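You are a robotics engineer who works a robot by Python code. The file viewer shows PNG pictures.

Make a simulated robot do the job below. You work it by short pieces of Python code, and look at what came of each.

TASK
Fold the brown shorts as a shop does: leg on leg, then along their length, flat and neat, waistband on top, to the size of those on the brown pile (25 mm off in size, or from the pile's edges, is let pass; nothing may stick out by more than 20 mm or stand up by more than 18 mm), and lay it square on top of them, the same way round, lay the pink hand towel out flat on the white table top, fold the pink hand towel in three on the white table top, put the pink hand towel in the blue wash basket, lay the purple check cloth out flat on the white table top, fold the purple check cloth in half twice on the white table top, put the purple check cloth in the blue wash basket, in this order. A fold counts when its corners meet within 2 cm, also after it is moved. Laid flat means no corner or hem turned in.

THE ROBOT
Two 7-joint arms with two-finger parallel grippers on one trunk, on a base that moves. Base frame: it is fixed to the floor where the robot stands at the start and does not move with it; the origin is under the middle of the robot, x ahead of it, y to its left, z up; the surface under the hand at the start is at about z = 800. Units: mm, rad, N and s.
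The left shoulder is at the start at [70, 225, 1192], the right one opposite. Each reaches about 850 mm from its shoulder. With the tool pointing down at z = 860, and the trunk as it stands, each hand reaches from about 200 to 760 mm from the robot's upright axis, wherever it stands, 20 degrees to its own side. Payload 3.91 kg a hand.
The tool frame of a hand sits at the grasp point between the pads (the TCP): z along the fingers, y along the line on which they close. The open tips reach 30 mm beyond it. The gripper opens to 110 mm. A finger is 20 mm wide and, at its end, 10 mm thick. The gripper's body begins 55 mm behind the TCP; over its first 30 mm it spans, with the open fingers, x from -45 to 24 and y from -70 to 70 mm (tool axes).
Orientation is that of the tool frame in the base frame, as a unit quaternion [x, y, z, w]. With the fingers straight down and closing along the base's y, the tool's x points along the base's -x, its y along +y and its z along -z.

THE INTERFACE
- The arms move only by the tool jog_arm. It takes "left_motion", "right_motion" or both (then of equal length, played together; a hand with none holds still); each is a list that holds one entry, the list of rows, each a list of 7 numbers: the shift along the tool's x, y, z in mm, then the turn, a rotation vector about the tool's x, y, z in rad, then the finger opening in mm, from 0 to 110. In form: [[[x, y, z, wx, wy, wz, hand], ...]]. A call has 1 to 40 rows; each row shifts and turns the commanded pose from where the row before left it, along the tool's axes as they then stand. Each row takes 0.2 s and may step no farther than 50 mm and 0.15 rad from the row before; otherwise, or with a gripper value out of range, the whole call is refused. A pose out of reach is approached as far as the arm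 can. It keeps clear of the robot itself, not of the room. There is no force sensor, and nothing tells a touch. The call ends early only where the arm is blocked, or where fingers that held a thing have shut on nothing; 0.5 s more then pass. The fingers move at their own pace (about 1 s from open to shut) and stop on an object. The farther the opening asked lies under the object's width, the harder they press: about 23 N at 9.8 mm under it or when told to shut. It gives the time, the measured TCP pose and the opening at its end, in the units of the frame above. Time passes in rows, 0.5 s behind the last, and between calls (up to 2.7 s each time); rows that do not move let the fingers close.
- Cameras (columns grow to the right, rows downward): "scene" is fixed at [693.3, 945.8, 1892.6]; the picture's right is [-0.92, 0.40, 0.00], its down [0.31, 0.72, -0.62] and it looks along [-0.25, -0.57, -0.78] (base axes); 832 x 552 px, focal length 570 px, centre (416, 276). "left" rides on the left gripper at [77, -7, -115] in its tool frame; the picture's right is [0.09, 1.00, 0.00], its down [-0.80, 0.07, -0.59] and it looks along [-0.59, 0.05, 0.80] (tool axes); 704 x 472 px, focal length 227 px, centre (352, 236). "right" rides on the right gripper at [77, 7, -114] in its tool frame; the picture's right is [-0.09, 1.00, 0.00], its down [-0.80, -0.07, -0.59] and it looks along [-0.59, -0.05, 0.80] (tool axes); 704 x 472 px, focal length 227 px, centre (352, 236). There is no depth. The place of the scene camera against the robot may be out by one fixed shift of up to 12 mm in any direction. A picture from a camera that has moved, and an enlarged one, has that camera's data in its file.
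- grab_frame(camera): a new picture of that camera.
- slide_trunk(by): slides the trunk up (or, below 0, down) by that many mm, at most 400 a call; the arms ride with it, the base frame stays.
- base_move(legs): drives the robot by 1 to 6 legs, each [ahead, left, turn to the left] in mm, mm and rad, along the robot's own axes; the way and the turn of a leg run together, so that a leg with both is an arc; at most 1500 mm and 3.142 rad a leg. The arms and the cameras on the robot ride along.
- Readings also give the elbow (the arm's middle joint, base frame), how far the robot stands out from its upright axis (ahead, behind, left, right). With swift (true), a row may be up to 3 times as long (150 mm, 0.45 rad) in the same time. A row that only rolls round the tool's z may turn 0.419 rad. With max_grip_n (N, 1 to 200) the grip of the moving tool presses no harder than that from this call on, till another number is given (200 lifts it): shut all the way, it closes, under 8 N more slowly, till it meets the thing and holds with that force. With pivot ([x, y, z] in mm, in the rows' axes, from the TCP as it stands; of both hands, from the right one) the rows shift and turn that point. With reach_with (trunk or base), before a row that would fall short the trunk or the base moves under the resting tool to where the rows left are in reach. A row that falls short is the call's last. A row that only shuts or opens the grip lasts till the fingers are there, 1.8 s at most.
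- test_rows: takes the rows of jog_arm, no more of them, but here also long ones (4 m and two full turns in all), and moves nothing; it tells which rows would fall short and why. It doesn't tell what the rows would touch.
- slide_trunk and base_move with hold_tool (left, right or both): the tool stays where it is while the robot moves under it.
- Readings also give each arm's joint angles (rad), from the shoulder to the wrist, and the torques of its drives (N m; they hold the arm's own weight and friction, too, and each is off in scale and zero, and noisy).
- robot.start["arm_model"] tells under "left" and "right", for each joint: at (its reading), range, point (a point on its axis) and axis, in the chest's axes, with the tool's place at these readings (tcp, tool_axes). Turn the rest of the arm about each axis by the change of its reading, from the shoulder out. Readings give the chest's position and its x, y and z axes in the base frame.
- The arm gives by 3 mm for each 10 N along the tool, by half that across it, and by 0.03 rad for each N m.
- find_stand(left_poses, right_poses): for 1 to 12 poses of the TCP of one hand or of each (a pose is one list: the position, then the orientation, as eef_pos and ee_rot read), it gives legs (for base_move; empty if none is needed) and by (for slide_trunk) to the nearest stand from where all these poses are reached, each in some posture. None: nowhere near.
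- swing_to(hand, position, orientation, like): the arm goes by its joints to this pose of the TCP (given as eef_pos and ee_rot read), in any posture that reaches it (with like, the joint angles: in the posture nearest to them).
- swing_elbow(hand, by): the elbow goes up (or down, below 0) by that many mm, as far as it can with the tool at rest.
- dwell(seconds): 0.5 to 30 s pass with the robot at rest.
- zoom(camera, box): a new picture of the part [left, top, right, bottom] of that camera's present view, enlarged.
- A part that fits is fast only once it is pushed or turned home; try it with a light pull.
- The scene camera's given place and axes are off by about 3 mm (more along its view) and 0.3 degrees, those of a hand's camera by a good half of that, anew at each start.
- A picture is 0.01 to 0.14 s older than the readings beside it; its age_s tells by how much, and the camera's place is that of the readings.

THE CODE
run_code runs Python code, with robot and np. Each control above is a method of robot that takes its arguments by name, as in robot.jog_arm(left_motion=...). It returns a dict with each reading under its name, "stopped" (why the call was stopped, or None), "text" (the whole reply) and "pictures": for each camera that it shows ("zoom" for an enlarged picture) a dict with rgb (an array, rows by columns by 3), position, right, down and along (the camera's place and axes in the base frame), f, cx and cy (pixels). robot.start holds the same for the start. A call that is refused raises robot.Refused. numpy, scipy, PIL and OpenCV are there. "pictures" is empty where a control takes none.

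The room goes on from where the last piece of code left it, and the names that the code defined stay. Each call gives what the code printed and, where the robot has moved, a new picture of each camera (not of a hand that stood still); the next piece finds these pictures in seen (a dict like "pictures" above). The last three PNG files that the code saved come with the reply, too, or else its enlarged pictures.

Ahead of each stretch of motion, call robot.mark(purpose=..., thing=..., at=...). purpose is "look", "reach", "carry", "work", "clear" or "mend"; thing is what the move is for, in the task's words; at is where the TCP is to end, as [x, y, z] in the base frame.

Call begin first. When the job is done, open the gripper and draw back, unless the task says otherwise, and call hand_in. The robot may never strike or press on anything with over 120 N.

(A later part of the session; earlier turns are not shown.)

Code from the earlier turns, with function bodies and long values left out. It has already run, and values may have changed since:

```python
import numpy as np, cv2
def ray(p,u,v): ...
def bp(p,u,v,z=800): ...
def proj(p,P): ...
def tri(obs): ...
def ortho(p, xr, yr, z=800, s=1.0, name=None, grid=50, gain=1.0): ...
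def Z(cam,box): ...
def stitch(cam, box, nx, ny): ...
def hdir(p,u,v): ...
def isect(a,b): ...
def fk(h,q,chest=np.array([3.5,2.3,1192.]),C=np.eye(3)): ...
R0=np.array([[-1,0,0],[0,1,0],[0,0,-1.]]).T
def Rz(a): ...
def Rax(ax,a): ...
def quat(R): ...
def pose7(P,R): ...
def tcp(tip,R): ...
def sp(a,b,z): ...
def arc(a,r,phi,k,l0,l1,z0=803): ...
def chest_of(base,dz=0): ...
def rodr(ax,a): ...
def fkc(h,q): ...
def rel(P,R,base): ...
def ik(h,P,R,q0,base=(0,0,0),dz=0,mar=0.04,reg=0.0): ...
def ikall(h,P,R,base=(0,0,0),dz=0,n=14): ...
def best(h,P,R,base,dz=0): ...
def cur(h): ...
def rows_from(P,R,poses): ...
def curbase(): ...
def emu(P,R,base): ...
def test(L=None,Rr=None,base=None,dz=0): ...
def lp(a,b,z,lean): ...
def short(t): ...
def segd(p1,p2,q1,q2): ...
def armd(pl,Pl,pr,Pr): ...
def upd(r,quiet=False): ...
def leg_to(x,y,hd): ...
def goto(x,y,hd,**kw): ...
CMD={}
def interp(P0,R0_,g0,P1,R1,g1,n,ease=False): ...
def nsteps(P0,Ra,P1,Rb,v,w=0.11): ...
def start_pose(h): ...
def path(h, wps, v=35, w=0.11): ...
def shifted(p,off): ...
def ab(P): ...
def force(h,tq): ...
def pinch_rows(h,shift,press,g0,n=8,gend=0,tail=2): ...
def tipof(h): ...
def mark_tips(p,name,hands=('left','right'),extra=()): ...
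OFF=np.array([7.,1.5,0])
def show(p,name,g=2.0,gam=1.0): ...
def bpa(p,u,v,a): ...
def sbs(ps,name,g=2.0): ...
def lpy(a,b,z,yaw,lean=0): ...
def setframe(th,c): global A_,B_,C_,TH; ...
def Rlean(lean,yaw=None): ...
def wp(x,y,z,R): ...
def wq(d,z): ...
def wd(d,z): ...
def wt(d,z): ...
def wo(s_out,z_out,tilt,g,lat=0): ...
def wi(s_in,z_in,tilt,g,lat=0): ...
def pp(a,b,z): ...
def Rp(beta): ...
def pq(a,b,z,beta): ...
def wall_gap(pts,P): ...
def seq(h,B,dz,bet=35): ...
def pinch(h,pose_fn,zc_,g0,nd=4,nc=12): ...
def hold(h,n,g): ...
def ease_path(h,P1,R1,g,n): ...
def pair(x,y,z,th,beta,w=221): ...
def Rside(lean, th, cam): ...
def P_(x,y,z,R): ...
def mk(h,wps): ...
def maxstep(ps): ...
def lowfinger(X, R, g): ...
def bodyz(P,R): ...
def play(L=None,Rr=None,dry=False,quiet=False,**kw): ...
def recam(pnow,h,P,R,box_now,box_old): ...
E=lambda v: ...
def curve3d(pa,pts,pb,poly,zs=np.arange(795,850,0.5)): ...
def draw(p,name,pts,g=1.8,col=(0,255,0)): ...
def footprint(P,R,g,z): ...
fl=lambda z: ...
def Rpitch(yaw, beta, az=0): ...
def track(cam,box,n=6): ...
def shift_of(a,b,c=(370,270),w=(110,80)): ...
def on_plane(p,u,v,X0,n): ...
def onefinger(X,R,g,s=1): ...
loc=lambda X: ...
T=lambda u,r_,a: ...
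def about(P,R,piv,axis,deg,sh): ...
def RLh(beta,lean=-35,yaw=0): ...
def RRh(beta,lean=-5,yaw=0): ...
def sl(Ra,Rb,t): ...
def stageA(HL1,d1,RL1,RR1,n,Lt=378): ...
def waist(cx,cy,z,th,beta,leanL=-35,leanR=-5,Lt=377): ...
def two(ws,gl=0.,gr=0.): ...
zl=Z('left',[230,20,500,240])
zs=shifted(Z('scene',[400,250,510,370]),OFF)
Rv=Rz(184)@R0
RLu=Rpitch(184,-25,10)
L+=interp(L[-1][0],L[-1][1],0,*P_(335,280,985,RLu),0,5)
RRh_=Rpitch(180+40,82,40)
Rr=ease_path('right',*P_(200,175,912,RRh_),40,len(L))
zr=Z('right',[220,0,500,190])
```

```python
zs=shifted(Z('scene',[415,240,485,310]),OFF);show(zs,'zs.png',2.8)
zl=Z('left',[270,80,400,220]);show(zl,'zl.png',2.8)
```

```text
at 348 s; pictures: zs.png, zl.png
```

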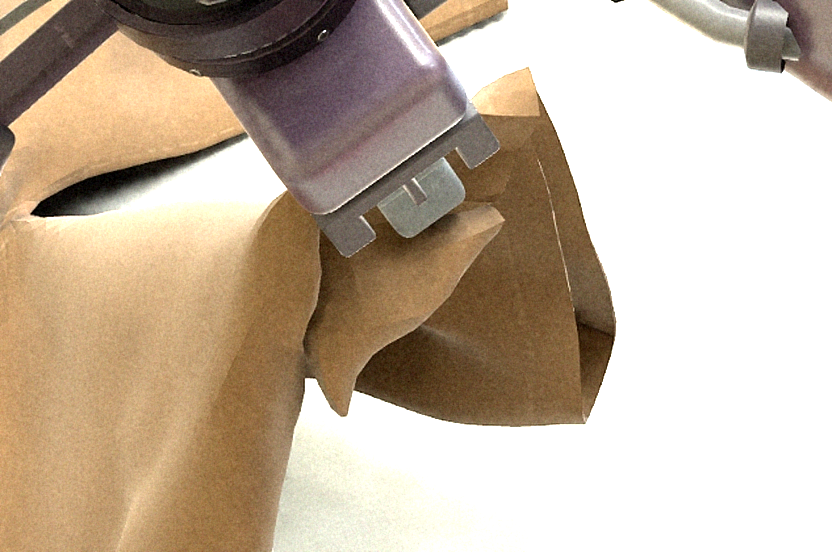

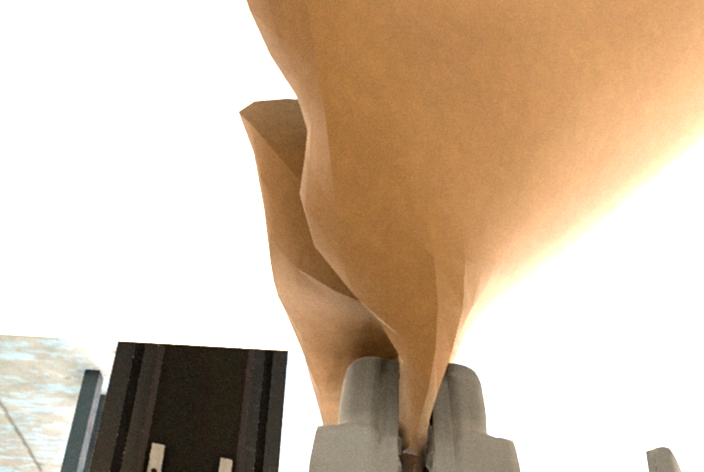

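```python
for yaw,be in ((259,-45),(259,-35),(250,-40)):
    RLu=Rpitch(yaw,be,-5)
    L=ease_path('left',*P_(345,268,1000,RLu),0,12);res=play(L,None,dry=True);print(yaw,be,maxstep(L),res[:150])
    if res.startswith('every'): break
if res.startswith('every'):
    robot.mark(purpose='mend',thing='brown shorts',at=[float(v) for v in L[-1][0]])
    r=play(L,None)
    zr=Z('right',[270,0,450,120]);show(zr,'zr.png',2.6)
    q=robot.grab_frame(camera='right')['pictures']['right'];show(q,'r.png',1.8)
```

```text
259 -45 (np.float64(0.145), np.float64(2.7)) every row is in reach
t 351.7 stopped: None base [-72.7 381.5 -15.1] chest z 1294.2
  left tip [345.  267.9 999.7] g 4.7 elb [309.0, 437.0, 1348.0] q [1.81, -0.213, -2.524, 0.951, -1.18, 1.506, 1.033]
  right tip [199.7 174.  912.2] g 39.2 elb [-83.0, -140.0, 1214.0] q [0.73, 1.293, -2.176, 2.014, 0.822, 0.435, -2.4]
    left err [ 0.1 -0.2 -0.3] [ 0.   0.1 -0.1]
at 352 s; pictures: scene, left, zr.png, r.png
```

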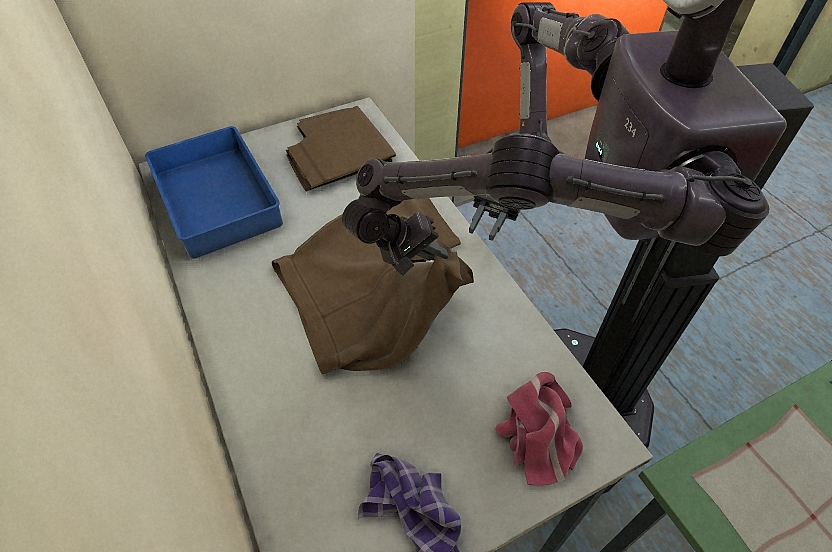

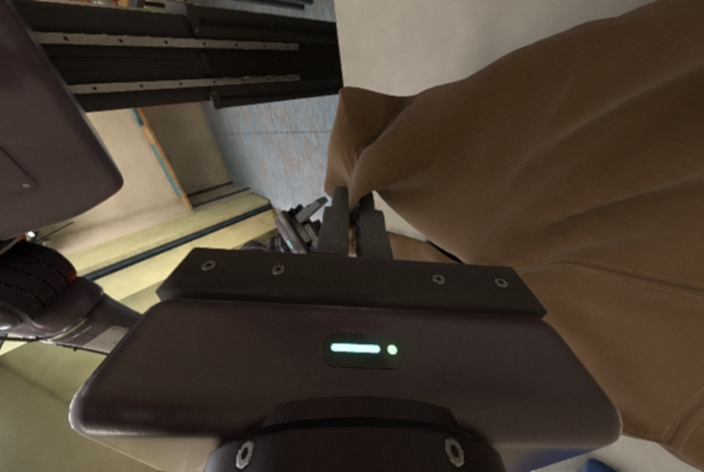

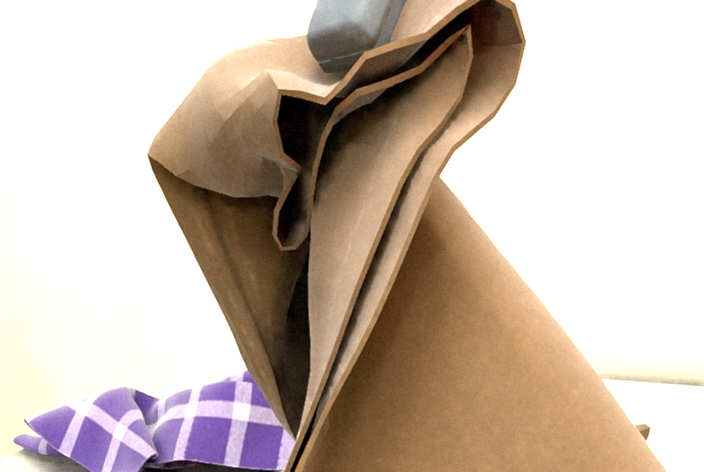

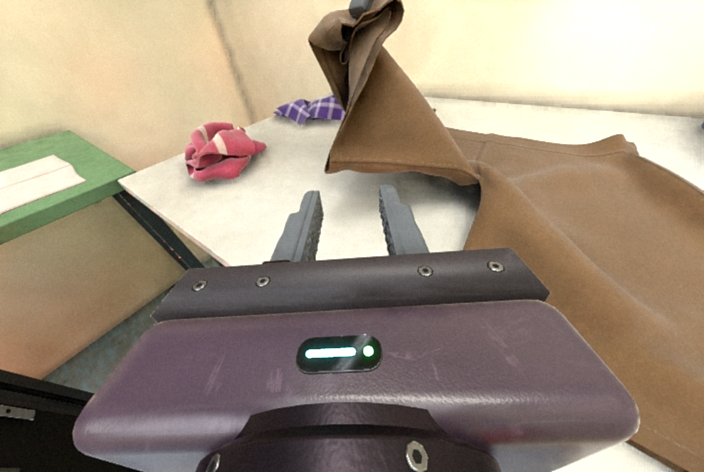

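```python
Rrv=Rz(180)@R0
Rr=path('right',[(*P_(170,90,915,Rpitch(205,50,30)),20,5),(*P_(190,20,905,Rrv),3,8)])
L=path('left',[(*P_(320,235,995,Rpitch(215,-18,-5)),0,6),(*P_(245,178,962,Rside(0,4,-1)),0,7)])
L+=interp(L[-1][0],L[-1][1],0,*P_(232,205,925,Rside(6,4,-1)),0,2)
L+=interp(L[-1][0],L[-1][1],0,*P_(230,285,865,Rside(22,4,-1)),0,4)
Rr+=[Rr[-1]]*(len(L)-len(Rr))
print(maxstep(L),maxstep(Rr),play(L,Rr,dry=True))
print([round(np.linalg.norm(a[0]-b[0])) for a,b in zip(L,Rr)])
```

```text
(np.float64(0.149), np.float64(23.7)) (np.float64(0.121), np.float64(16.8)) every row is in reach
[245, 249, 252, 257, 261, 255, 241, 228, 216, 205, 194, 185, 177, 181, 188, 204, 222, 241, 260]
at 352 s; pictures: scene
```

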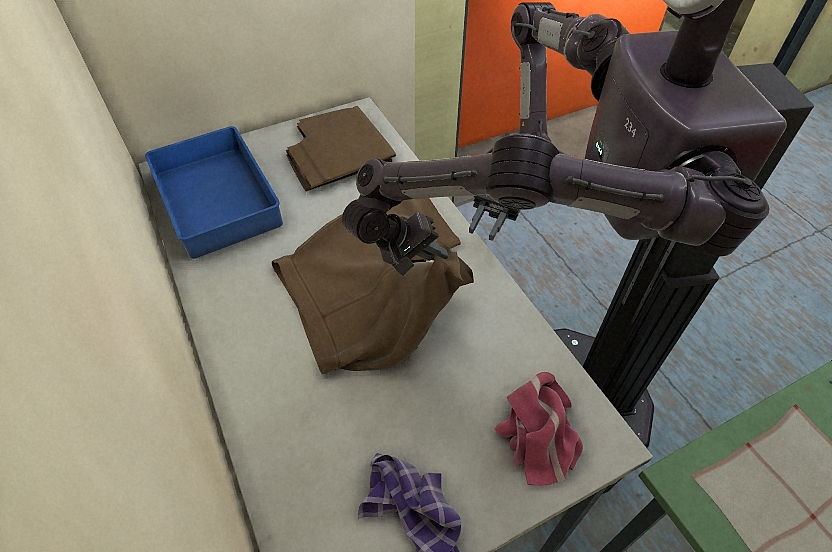

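```python
Rr=path('right',[(*P_(170,80,915,Rpitch(205,50,30)),20,5),(*P_(190,0,900,Rrv),3,8)])
robot.mark(purpose='mend',thing='brown shorts',at=[float(v) for v in L[-1][0]])
r=play(L,Rr)
zr=Z('right',[60,0,360,220]);show(zr,'zr.png',2.4)
zs=shifted(Z('scene',[400,220,530,350]),OFF);show(zs,'zs.png',2.2)
```

```text
t 356.7 stopped: None base [-72.7 381.5 -15.1] chest z 1293.4
  left tip [230.1 284.4 864.5] g 4.3 elb [292.0, 403.0, 1312.0] q [1.681, -0.328, -2.208, 1.52, -1.232, 0.347, 0.546]
  right tip [189.9  -1.  899.7] g 3.2 elb [-48.0, -149.0, 1254.0] q [1.145, 1.297, -1.456, 2.112, -1.372, -0.25, -1.047]
    left err [ 0.1 -0.7 -0.5] [0.1 0.  0.2]
    right err [ 0.  -1.1 -0.3] [0.2 0.2 0. ]
at 357 s; pictures: scene, right, left, zr.png, zs.png
```

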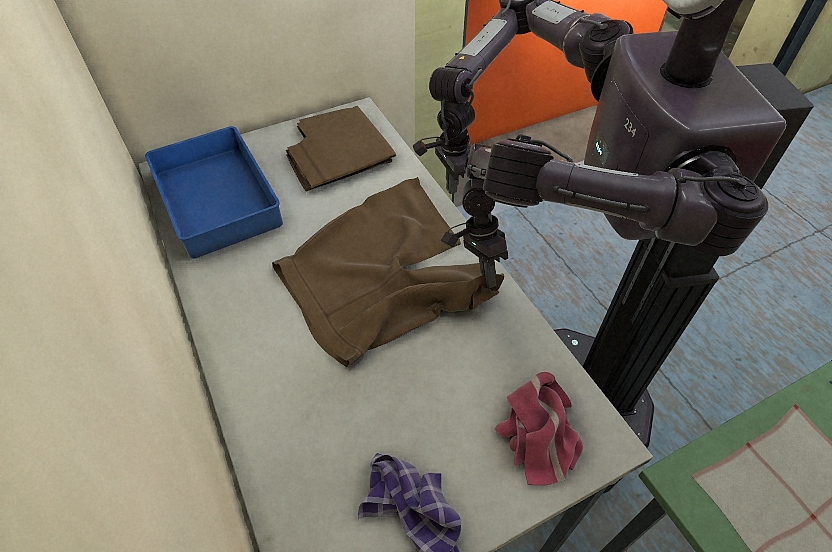

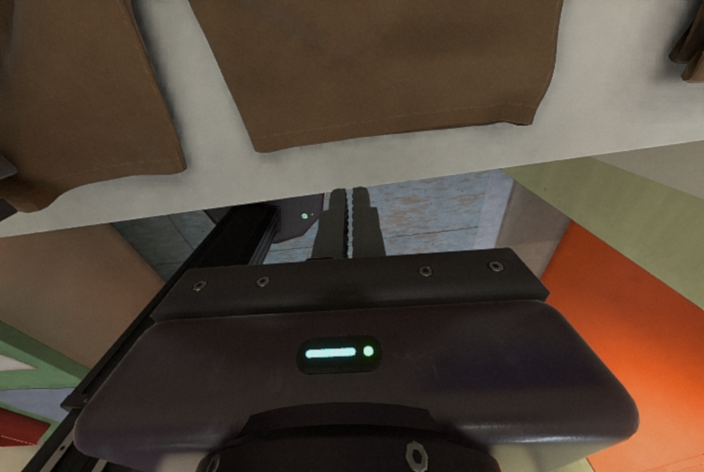

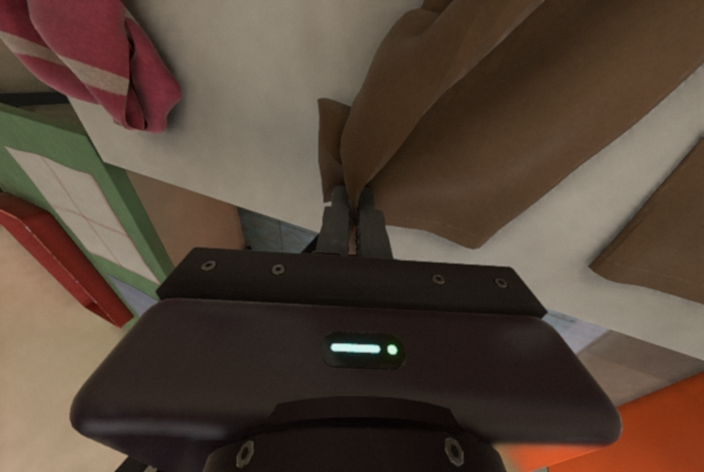

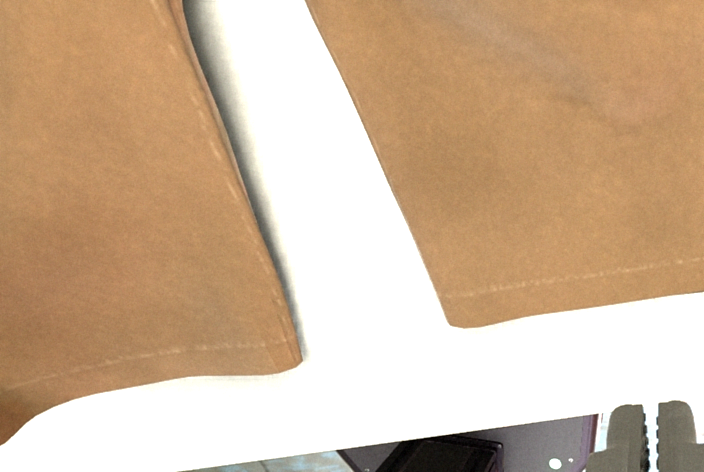

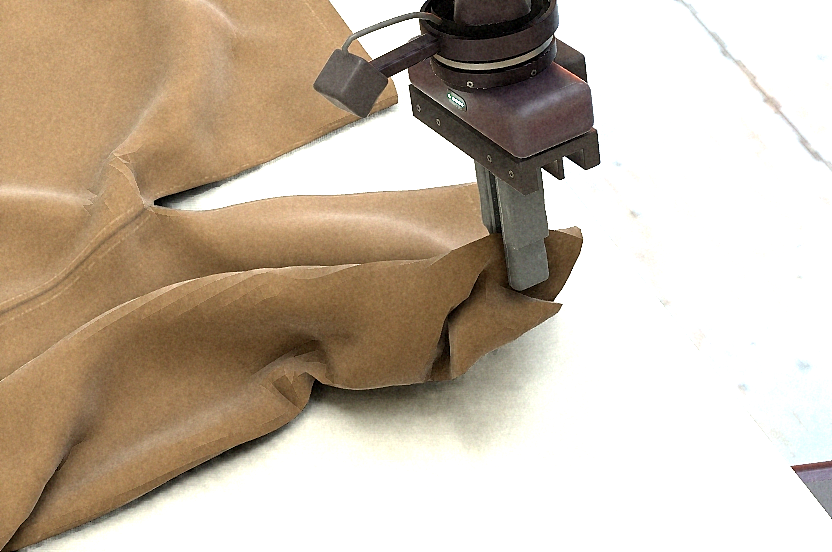

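```python
Ra=Rside(24,4,-1)
L=path('left',[(*P_(226,312,862,Ra),0,2),(*P_(228,302,845,Ra),0,2),(*P_(232,280,824,Ra),0,3),(*P_(232,276,824,Ra),30,3),(*P_(228,282,880,Rside(10,4,-1)),30,3),(*P_(222,325,885,Rside(0,4,-1)),20,2)])
res=play(L,None,dry=True);print(res)
if res.startswith('every'):
    robot.mark(purpose='mend',thing='brown shorts',at=[float(v) for v in L[-1][0]])
    r=play(L,None)
    zl=Z('left',[280,40,520,230]);show(zl,'zl.png',2.4)
    zs=shifted(Z('scene',[420,240,530,350]),OFF);show(zs,'zs.png',2.2)
```

```text
every row is in reach
t 360.9 stopped: None base [-72.7 381.5 -15.1] chest z 1293.2
  left tip [221.4 324.2 884.7] g 20.5 elb [348.0, 539.0, 1320.0] q [1.693, 0.169, -2.098, 2.07, -1.068, -0.131, 0.6]
  right tip [189.8  -1.  899.7] g 3.2 elb [-49.0, -149.0, 1254.0] q [1.141, 1.299, -1.452, 2.112, -1.372, -0.248, -1.051]
    left err [-0.7 -0.9 -0.3] [ 0.1 -0.2  0.2]
at 361 s; pictures: scene, left, zl.png, zs.png
```

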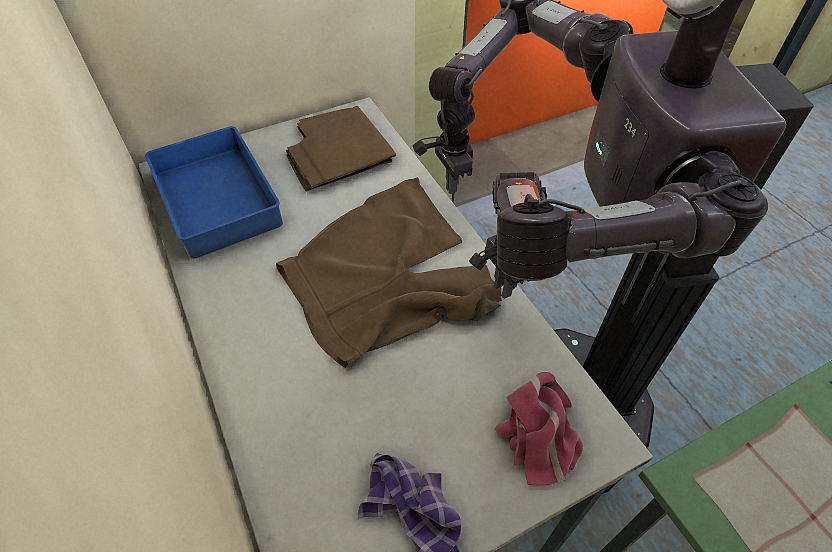

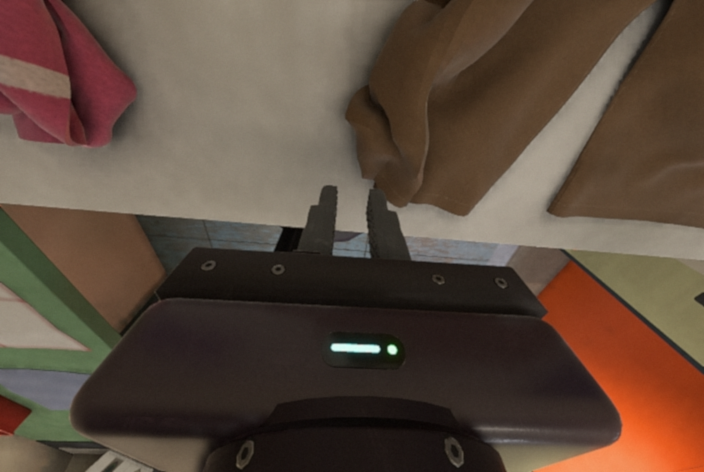

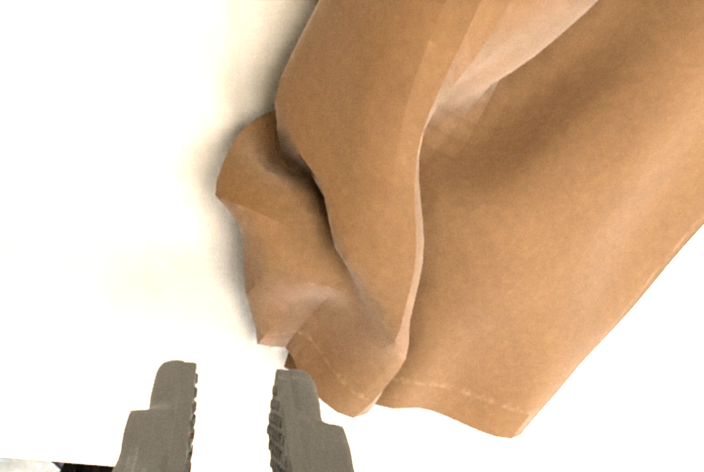

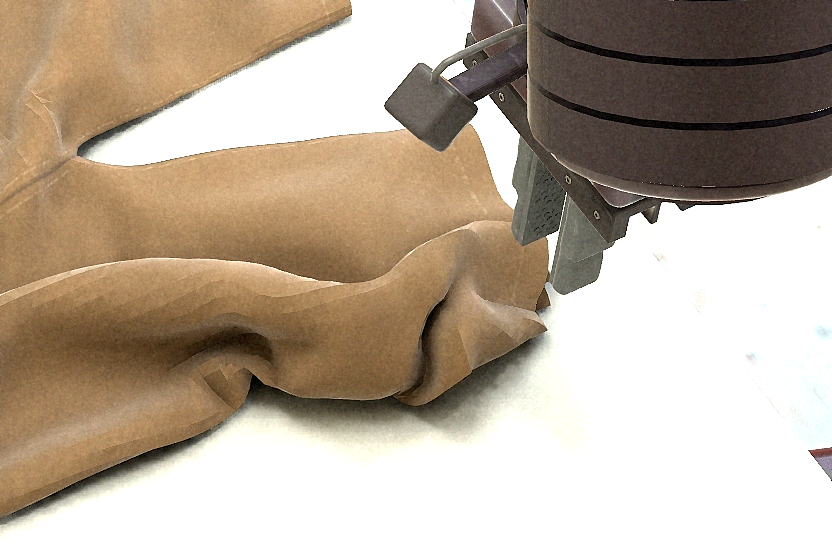

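```python
print('tip',tri([(zl,258,344),(zs,547,330)]),'loop',tri([(zl,287,365),(zs,548,305)]),'kink',tri([(zl,217,193),(zs,415,405)]),'inner',tri([(zl,518,437),(zs,468,124)]),bp(zl,518,437,804))
S=shifted(robot.grab_frame(camera='scene')['pictures']['scene'],OFF)
ortho(S,(120,720),(-260,500),z=805,s=1.1,name='o.png',gain=1.7);
```

```text
tip (array([209.29, 312.58, 809.76]), [np.float64(0.4), np.float64(0.4)]) loop (array([200.72, 298.33, 806.74]), [np.float64(0.6), np.float64(0.6)]) kink (array([274.54, 332.53, 815.6 ]), [np.float64(12.4), np.float64(12.4)]) inner (array([176.37, 175.43, 792.56]), [np.float64(0.3), np.float64(0.3)]) [182.4 183.5 804. ]
at 361 s; pictures: o.png
```

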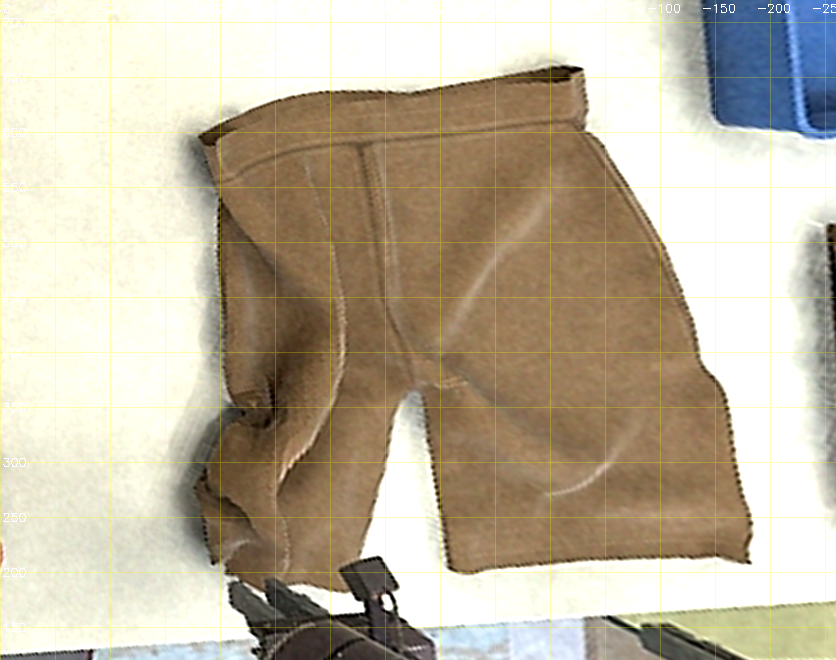

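```python
Rv=Rz(184)@R0;Rp=Rside(28,0,-1)
def pinpose(x,y,z,R,g=3):
    # lowest point of the shut fingertips at height z over (x,y)
    pts=[R@np.array([a,b*(g/2+6.5),-1.5]) for a in(-9,9) for b in(-1,1)];lo=min(p[2] for p in pts)
    m=np.mean([p for p in pts if p[2]<lo+1],axis=0)
    return tcp(np.array([x,y,z+1.5])-m,R),R
L=path('left',[(*P_(219,305,840,Rv),3,3),(*P_(219,305,812,Rv),3,2),(*P_(219,305,803,Rv),3,3)])
Rr=path('right',[(*pinpose(196,150,850,Rp),3,4),(*pinpose(198,195,812,Rp),3,2),(*pinpose(198,196,800.5,Rp),3,2)])
L+=interp(L[-1][0],Rv,3,*P_(200,402,802.5,Rv),3,6);Rr+=interp(Rr[-1][0],Rp,3,*pinpose(196,176,800.5,Rp),3,6)
res=play(L,Rr,dry=True);print(maxstep(L),maxstep(Rr),res)
if res.startswith('every'):
    robot.mark(purpose='mend',thing='brown shorts',at=[float(v) for v in L[-1][0]])
    r=play(L,Rr)
    zl=Z('left',[280,100,520,260]);show(zl,'zl.png',2.4)
    zs=shifted(Z('scene',[420,240,550,370]),OFF);show(zs,'zs.png',2.2)
```

```text
(np.float64(0.0), np.float64(16.5)) (np.float64(0.122), np.float64(38.0)) every row is in reach
t 364.2 stopped: None base [-72.7 381.5 -15.1] chest z 1293.2
  left tip [199.7 400.5 802.6] g 2.2 elb [349.0, 598.0, 1248.0] q [1.456, 0.358, -2.258, 2.094, -0.956, -0.447, 0.398]
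  right tip [196.9 185.5 807.1] g 1.8 elb [-1.0, -125.0, 1185.0] q [0.881, 1.035, -1.564, 1.943, -0.873, -0.082, -1.126]
    left err [-0.5 -1.3  0.1] [-0.3 -0.4  0.2]
    right err [1.  1.6 2.6] [0.2 0.2 0.1]
at 364 s; pictures: scene, right, left, zl.png, zs.png
```

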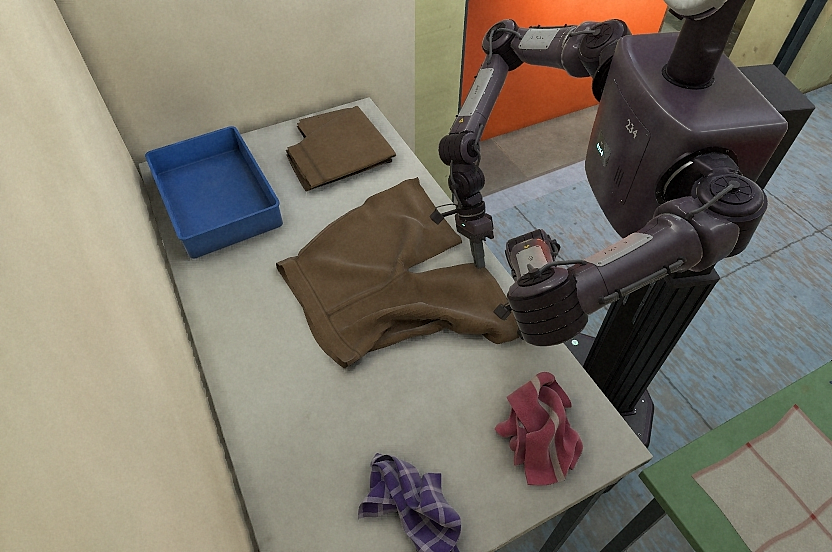

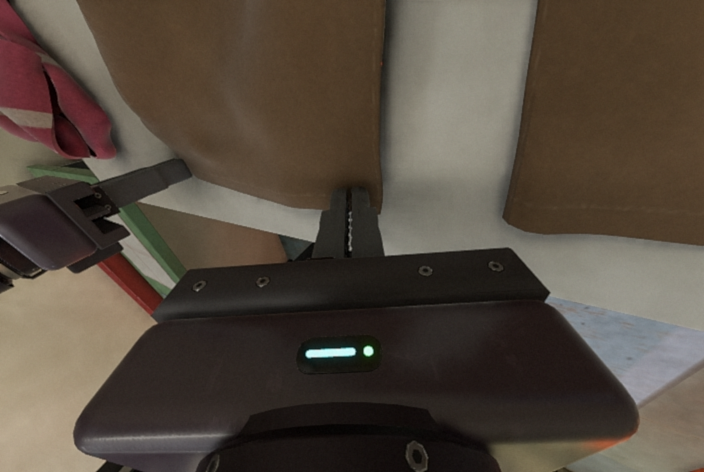

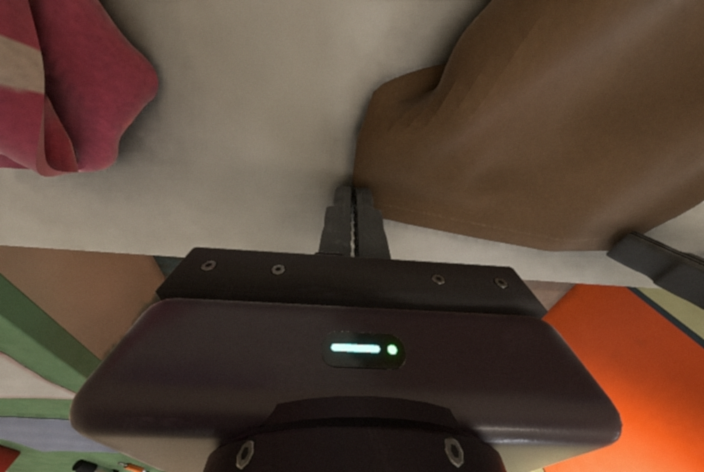

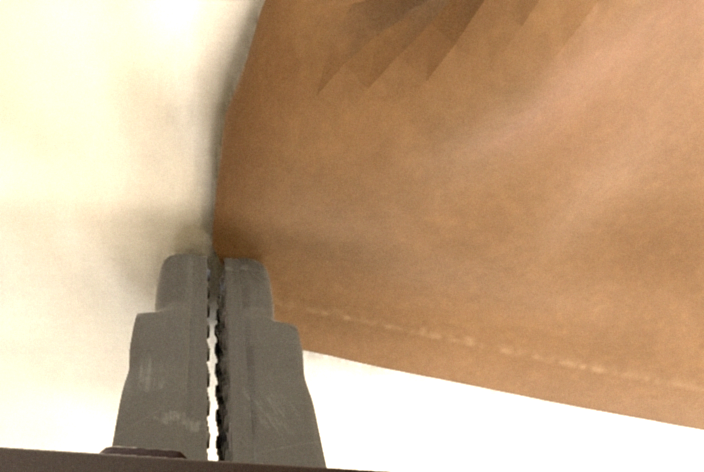

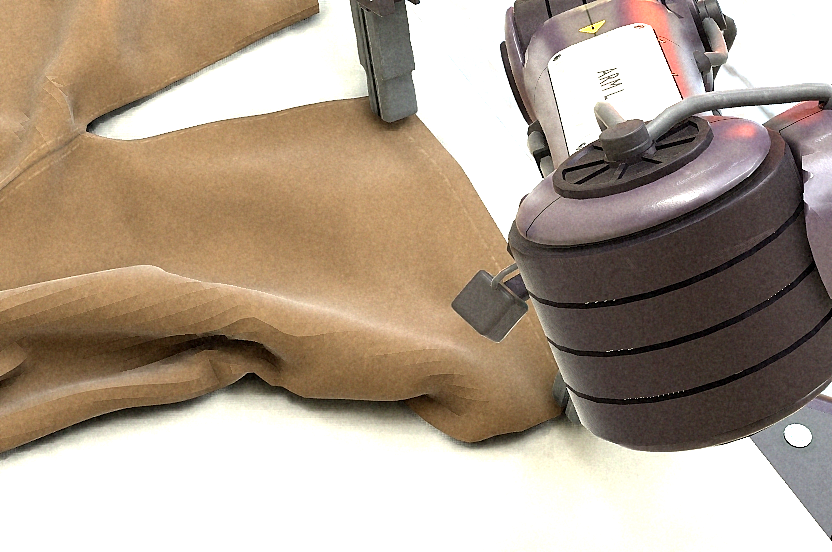

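```python
for B,dz in [((-10,110,-5),-80),((0,80,-8),-80),((-10,110,-5),0),((10,60,-10),-100)]:
    Rp=Rside(-25,4,-1);Rq=Rside(10,8,-1)
    a=short(test([(*P_(450,250,930,Rz(180)@R0),3),(*P_(640,90,850,Rp),3),(*P_(650,70,802,Rp),3)],None,base=B,dz=dz))
    b=short(test(None,[(*P_(420,-50,930,Rz(180)@R0),3),(*P_(630,-15,860,Rq),30),(*P_(630,-15,812,Rq),30),(*P_(660,-70,820,Rside(25,8,-1)),0)],base=B,dz=dz))
    print(B,dz,a[:150],'|',b[:150])
```

```text
(-10, 110, -5) -80 every row is in reach | right hand would fall short: row 4 (row 4: joint 3 at its end ; short by 24.0 mm and 0.087 rad; another posture of the arm reaches the last pose)
(0, 80, -8) -80 every row is in reach | right hand would fall short: row 4 (row 4: joint 3 at its end ; short by 30.0 mm and 0.105 rad; another posture of the arm reaches the last pose)
(-10, 110, -5) 0 every row is in reach | right hand would fall short: row 3, 4 (row 3: joint 3 at its end ; short by 30.0 mm and 0.0 rad; the last pose is in reach with the trunk moved by -10
(10, 60, -10) -100 every row is in reach | right hand would fall short: row 4 (row 4: joint 3 at its end ; short by 11.0 mm and 0.035 rad; another posture of the arm reaches the last pose)
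at 364 s; pictures: scene
```

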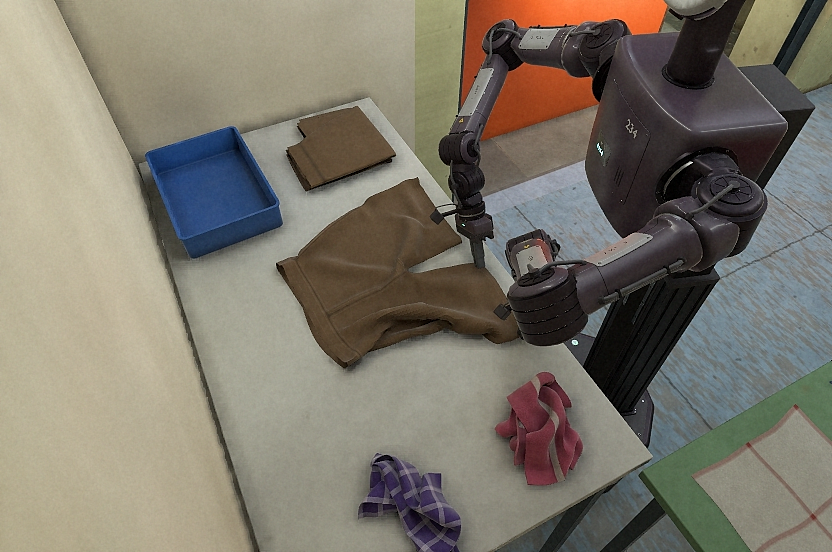

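```python
Pl,Rl=CMD['left'];Pr,Rr0=CMD['right']
L=path('left',[(Pl+np.array([0,0,30]),Rl,3,2),(*P_(340,400,1010,Rz(172)@R0),3,6)])
Rr=path('right',[(Pr+np.array([0,0,30]),Rr0,3,2),(*P_(300,90,1000,Rz(172)@R0),30,6)])
robot.mark(purpose='reach',thing='brown shorts',at=[630.,-15.,900.])
r=play(L,Rr,quiet=True)
r=goto(35,120,-3);r=upd(robot.slide_trunk(by=-90));CMD.clear()
Rp=Rside(-22,4,-1);Rq=Rside(4,4,-1)
L=ease_path('left',*P_(625,110,885,Rp),3,8);Rr=ease_path('right',*P_(622,-25,885,Rq),34,8)
res=play(L,Rr,dry=True);print(maxstep(L),maxstep(Rr),res)
if res.startswith('every'):
    r=play(L,Rr)
    zr=Z('right',[200,40,440,220]);show(zr,'zr.png',2.4)
    zl=Z('left',[270,40,560,230]);show(zl,'zl.png',2.4)
```

```text
t 369.5 stopped: None base [ 34.4 114.4  -3.5] chest z 1295.0
  left tip [ 435.9  214.6 1008.8] g 1.8 elb [362.0, 482.0, 1393.0] q [1.997, 0.618, -2.014, 2.115, -1.229, 0.195, 0.007]
  right tip [460.5 -96.8 999.6] g 30.2 elb [296.0, -330.0, 1326.0] q [1.728, 0.82, -1.759, 1.953, -1.464, 0.072, -0.567]
t 371.2 stopped: None base [ 34.4 114.4  -3.5] chest z 1204.9
  left tip [435.4 215.  919.9] g 1.8 elb [361.0, 482.0, 1303.0] q [1.998, 0.618, -2.014, 2.114, -1.23, 0.197, 0.007]
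  right tip [459.9 -96.8 911. ] g 30.2 elb [296.0, -331.0, 1236.0] q [1.73, 0.822, -1.758, 1.953, -1.468, 0.073, -0.569]
(np.float64(0.058), np.float64(33.0)) (np.float64(0.011), np.float64(27.5)) every row is in reach
t 373.9 stopped: None base [ 34.4 114.4  -3.5] chest z 1204.4
  left tip [625.3 110.5 883.3] g 1.8 elb [406.0, 413.0, 1240.0] q [1.724, 0.372, -1.988, 1.309, -0.892, 0.393, -0.393]
  right tip [623.  -25.7 883.1] g 33.1 elb [377.0, -193.0, 1250.0] q [1.756, 0.276, -2.026, 1.14, -1.22, 0.37, -0.805]
    left err [ 0.3  0.4 -1.6] [ 0.2 -0.1 -0.2]
    right err [ 1.  -0.5 -1.9] [-0.3 -0.1 -0.2]
at 374 s; pictures: scene, right, left, zr.png, zl.png
```

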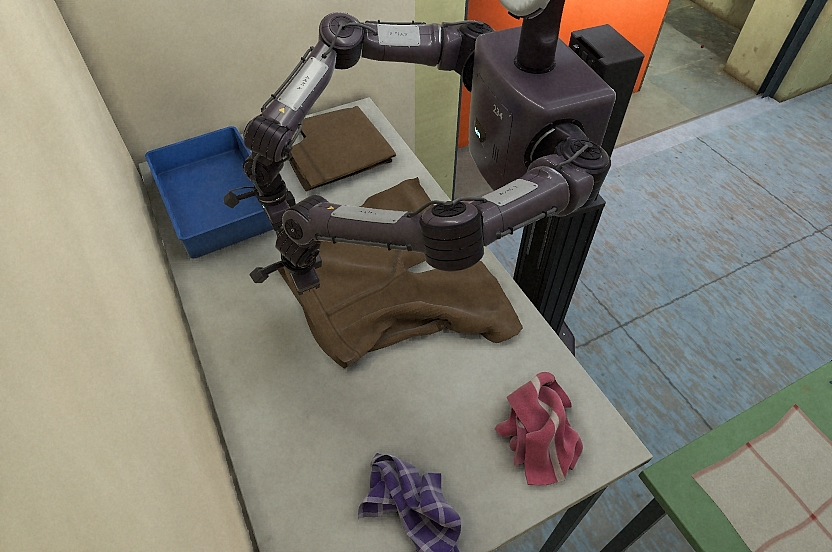

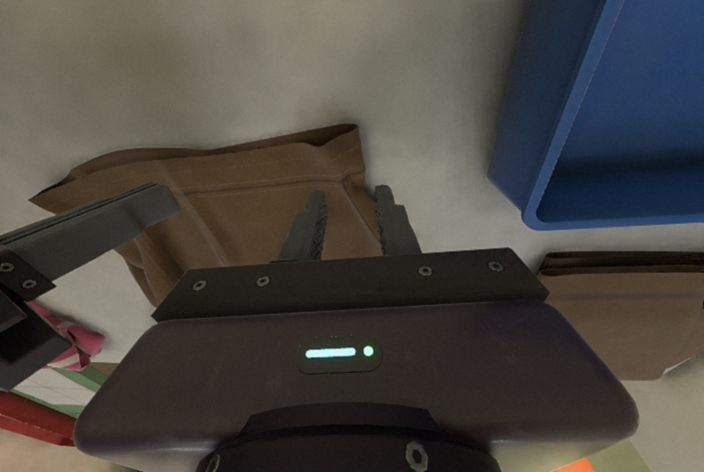

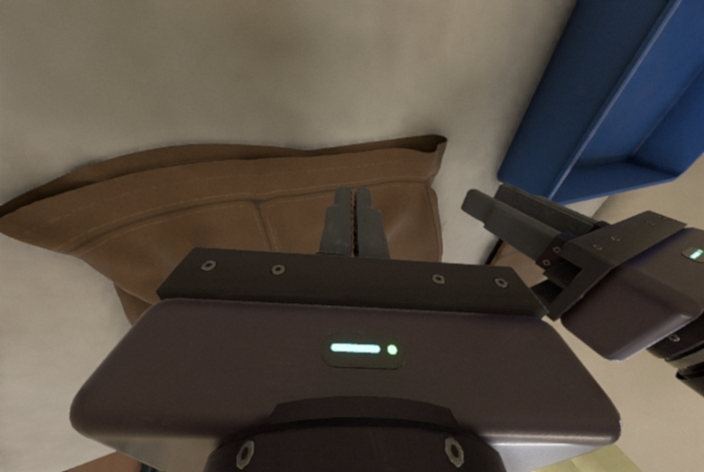

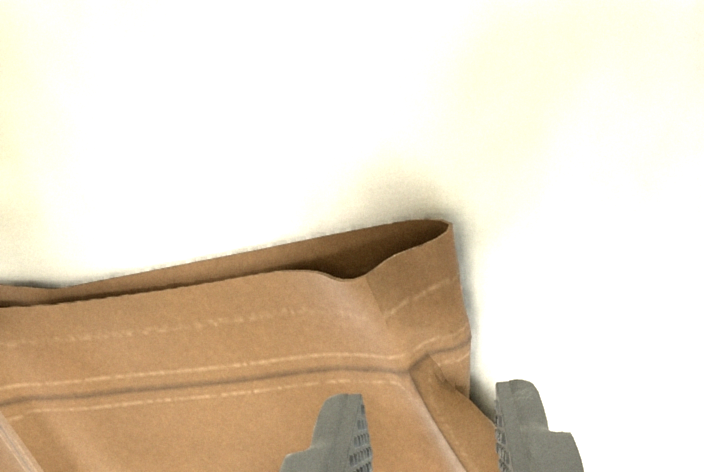

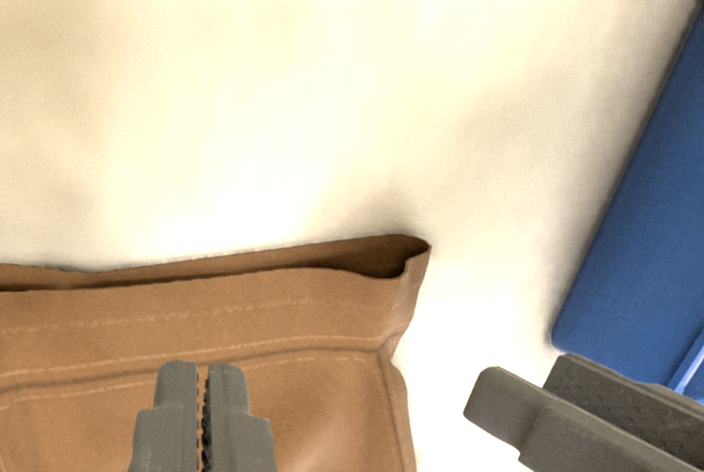

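```python
for n,o in dict(seambase=[(zr,412,372),(zl,378,348)],fold=[(zr,451,224),(zl,431,246)],hump=[(zr,362,277),(zl,398,280)],foldbase=[(zr,471,343),(zl,405,333)]).items(): print(n,tri(o))
print('back edge');curve3d(zl,[(100,284),(170,279),(250,270),(310,266),(350,270),(380,278)],zr,[(0,306),(100,297),(200,281),(270,270),(310,270),(345,278),(370,271)],zs=np.arange(795,860,0.5))
print('front edge',[bp(zl,u,v,802).round() for u,v in[(20,264),(100,270),(170,261),(250,251),(330,241),(400,234)]])
print('back edge at 808',[bp(zl,u,v,810).round() for u,v in[(20,291),(100,284),(170,279),(250,270)]])
ql=seen['left'] if 'left' in seen else None
ql=robot.grab_frame(camera='left')['pictures']['left']
print('front',[bp(ql,u,v,803).round() for u,v in[(60,178),(130,152),(200,144),(270,147)]],'back',[bp(ql,u,v,815).round() for u,v in[(60,192),(130,173),(200,162),(270,157)]])
```

```text
seambase (array([611.54, -12.02, 817.57]), [np.float64(0.2), np.float64(0.2)])
fold (array([659.47, -26.72, 812.18]), [np.float64(1.8), np.float64(1.8)])
hump (array([647.91,   1.39, 829.3 ]), [np.float64(1.2), np.float64(1.2)])
foldbase (array([617.5 , -33.81, 808.63]), [np.float64(1.9), np.float64(1.9)])
back edge
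(100, 284) [638.7 126.5 823.5] 0.2
(170, 279) [639.4  98.1 816.5] 0.1
(250, 270) [643.8  64.1 815. ] 0.3
(310, 266) [648.5  41.6 822.5] 0.3
(350, 270) [653.5  39.2 844.5] 0.1
(380, 278) [646.2   8.  826. ] 5.4
front edge [array([638., 151., 802.]), array([637., 121., 802.]), array([642.,  93., 802.]), array([648.,  59., 802.]), array([654.,  20., 802.]), array([660., -16., 802.])]
back edge at 808 [array([631., 152., 810.]), array([635., 123., 810.]), array([638.,  96., 810.]), array([642.,  61., 810.])]
front [array([610., 297., 803.]), array([630., 253., 803.]), array([638., 209., 803.]), array([638., 158., 803.])] back [array([605., 294., 815.]), array([619., 254., 815.]), array([628., 210., 815.]), array([633., 159., 815.])]
at 374 s; pictures: none, as the robot has not moved
```

```python
Rv=Rz(184)@R0;Rq=Rz(187)@R0
L=path('left',[(*P_(646,205,850,Rv),3,4),(*P_(646,212,812,Rv),3,3),(*P_(639,212,808,Rv),3,1),(*P_(639,212,799.3,Rv),3,2)])
Rr=path('right',[(*P_(636,-6,850,Rq),30,5),(*P_(636,-6,813,Rq),30,3)])
Rr+=[(Rr[-1][0],Rq,float(g)) for g in (22,14,6,1,1,1)]
res=play(L+[L[-1]]*(len(Rr)-len(L)),Rr,dry=True);print(maxstep(L),maxstep(Rr),res)
if res.startswith('every'):
    robot.mark(purpose='mend',thing='brown shorts',at=[float(v) for v in Rr[-1][0]])
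    r=play(L,Rr)
    zr=Z('right',[240,110,440,240]);show(zr,'zr.png',2.4)
    zl=Z('left',[270,130,430,240]);show(zl,'zl.png',2.4)
```

```text
(np.float64(0.096), np.float64(23.1)) (np.float64(0.017), np.float64(12.3)) every row is in reach
t 382.2 stopped: None base [ 34.4 114.4  -3.5] chest z 1206.1
  left tip [639.9 212.4 801.4] g 1.8 elb [416.0, 365.0, 1214.0] q [1.635, 0.206, -2.173, 1.031, -1.079, 0.344, -0.553]
  right tip [636.7  -6.1 811.5] g 2.5 elb [391.0, -136.0, 1206.0] q [1.606, 0.079, -2.124, 0.885, -1.147, 0.367, -0.874]
    left err [1.  0.4 2.1] [-0.   0.1 -0.2]
    right err [ 0.8 -0.2 -1.5] [ 0.1  0.2 -0. ]
at 382 s; pictures: scene, right, left, zr.png, zl.png
```

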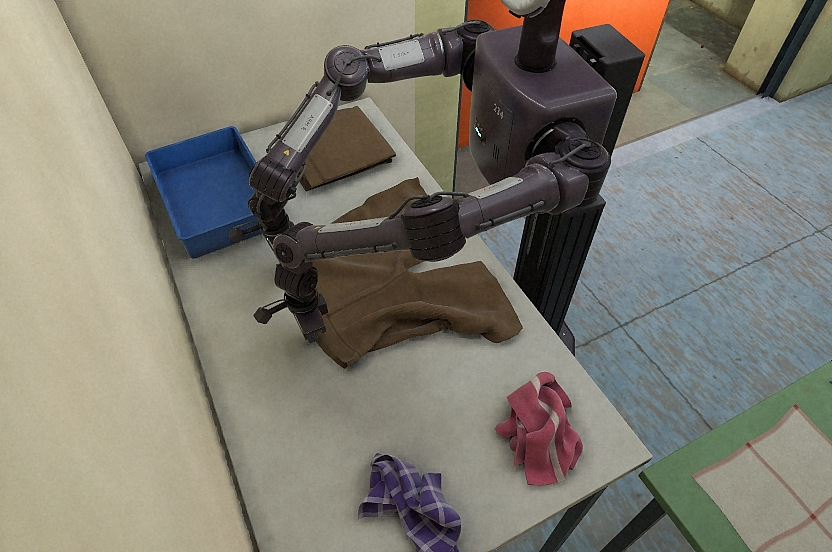

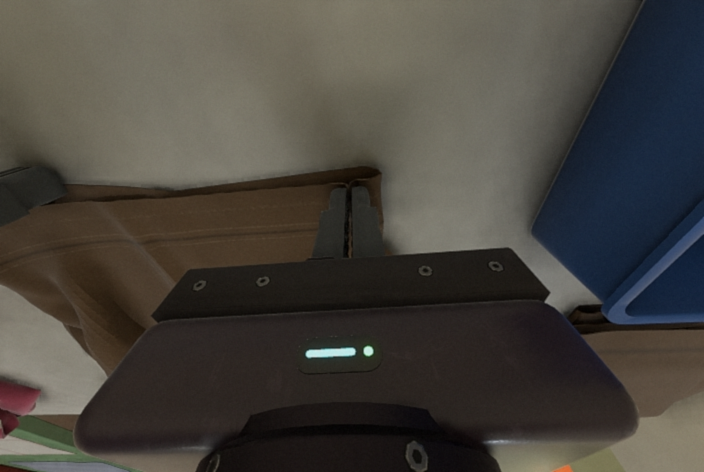

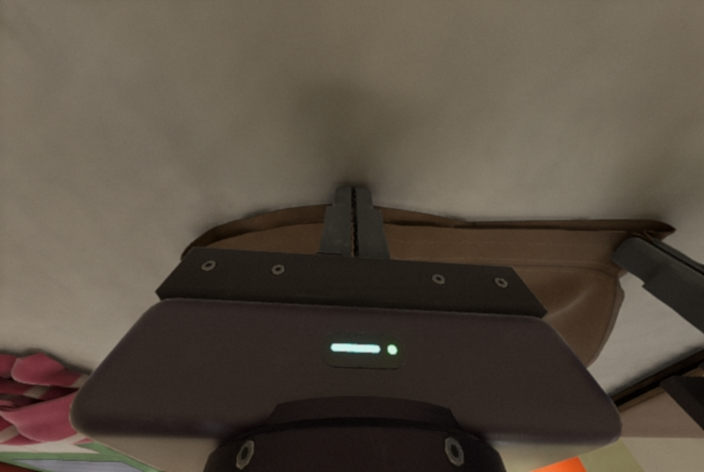

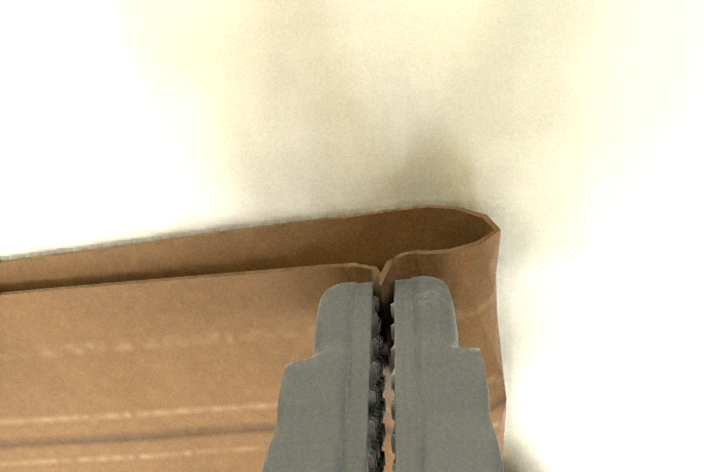

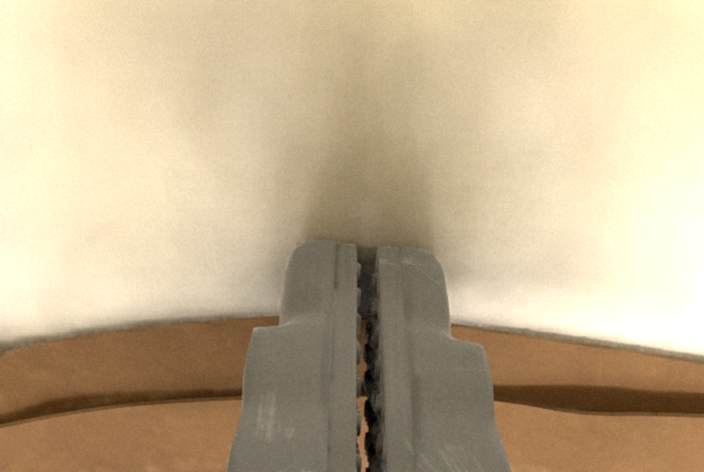

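```python
Rr=path('right',[(*P_(641,-24,821,Rq),1,3),(*P_(651,-48,816,Rq),1,4)])
robot.mark(purpose='mend',thing='brown shorts',at=[float(v) for v in Rr[-1][0]])
r=play(None,Rr)
zr=Z('right',[220,110,420,240]);show(zr,'zr.png',2.4)
ql=robot.grab_frame(camera='left')['pictures']['left'];show(ql,'l.png',2.0)
```

```text
t 384.7 stopped: None base [ 34.4 114.4  -3.5] chest z 1206.1
  left tip [639.9 212.4 801.5] g 1.8 elb [416.0, 365.0, 1214.0] q [1.635, 0.206, -2.173, 1.031, -1.079, 0.344, -0.553]
  right tip [651.1 -48.7 814.8] g 2.5 elb [390.0, -150.0, 1207.0] q [1.611, 0.124, -2.161, 0.831, -1.14, 0.414, -0.963]
    right err [ 0.2 -0.8 -1.2] [0.1 0.2 0.1]
at 385 s; pictures: scene, right, zr.png, l.png
```

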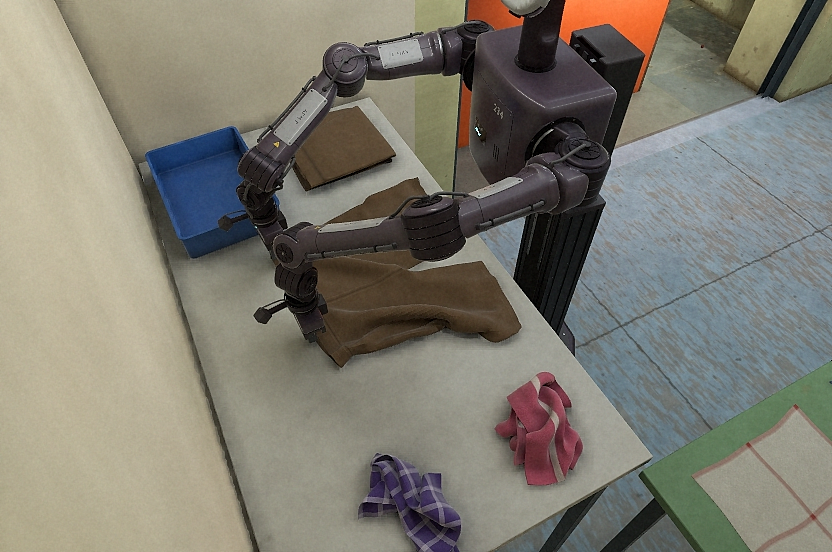

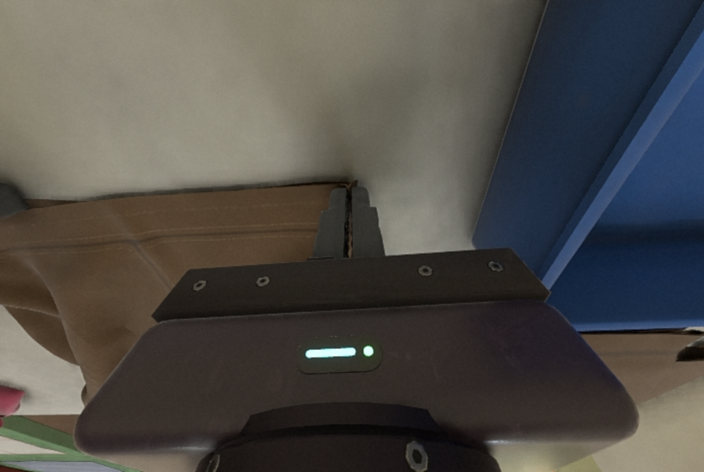

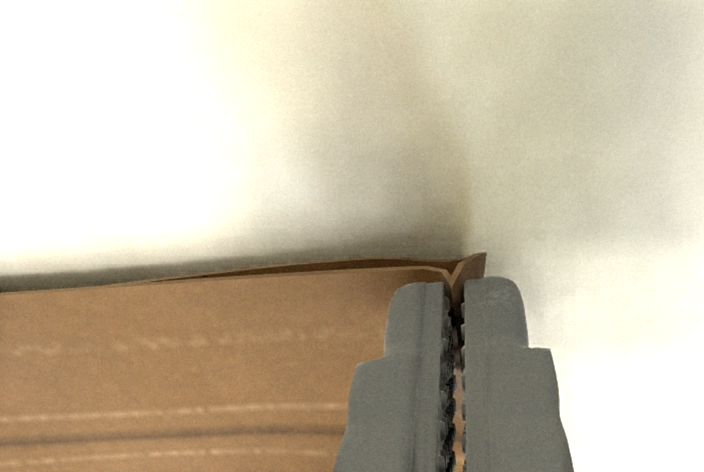

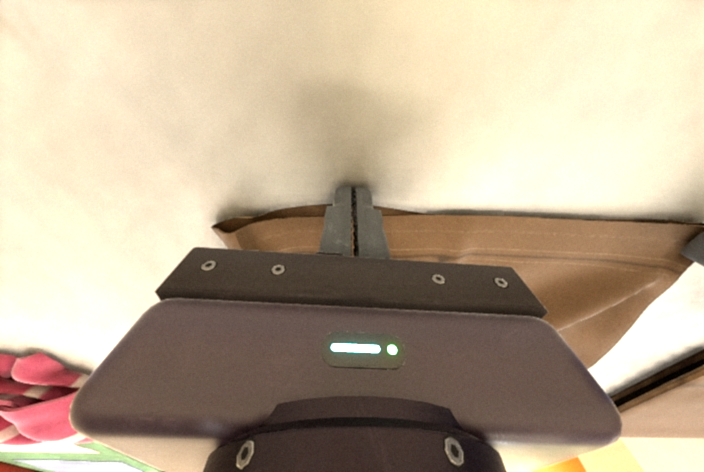

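```python
Rr=path('right',[(*P_(654,-61,815,Rq),1,3),(*P_(654,-61,815,Rq),1,1),(*P_(654,-58,815,Rq),24,2),(*P_(652,-54,858,Rq),20,3)])
r=play(None,Rr)
zr=Z('right',[240,110,440,240]);show(zr,'zr.png',2.4)
zl=Z('left',[560,180,704,290]);show(zl,'zl.png',2.4)
```

```text
t 386.9 stopped: None base [ 34.4 114.4  -3.5] chest z 1206.1
  left tip [639.9 212.4 801.4] g 1.8 elb [416.0, 365.0, 1214.0] q [1.635, 0.206, -2.173, 1.031, -1.079, 0.342, -0.553]
  right tip [652.  -54.3 857.3] g 20.2 elb [387.0, -161.0, 1233.0] q [1.695, 0.162, -2.135, 0.897, -1.203, 0.426, -0.97]
    right err [ 0.  -0.3 -0.7] [0.  0.  0.1]
at 387 s; pictures: scene, right, zr.png, zl.png
```

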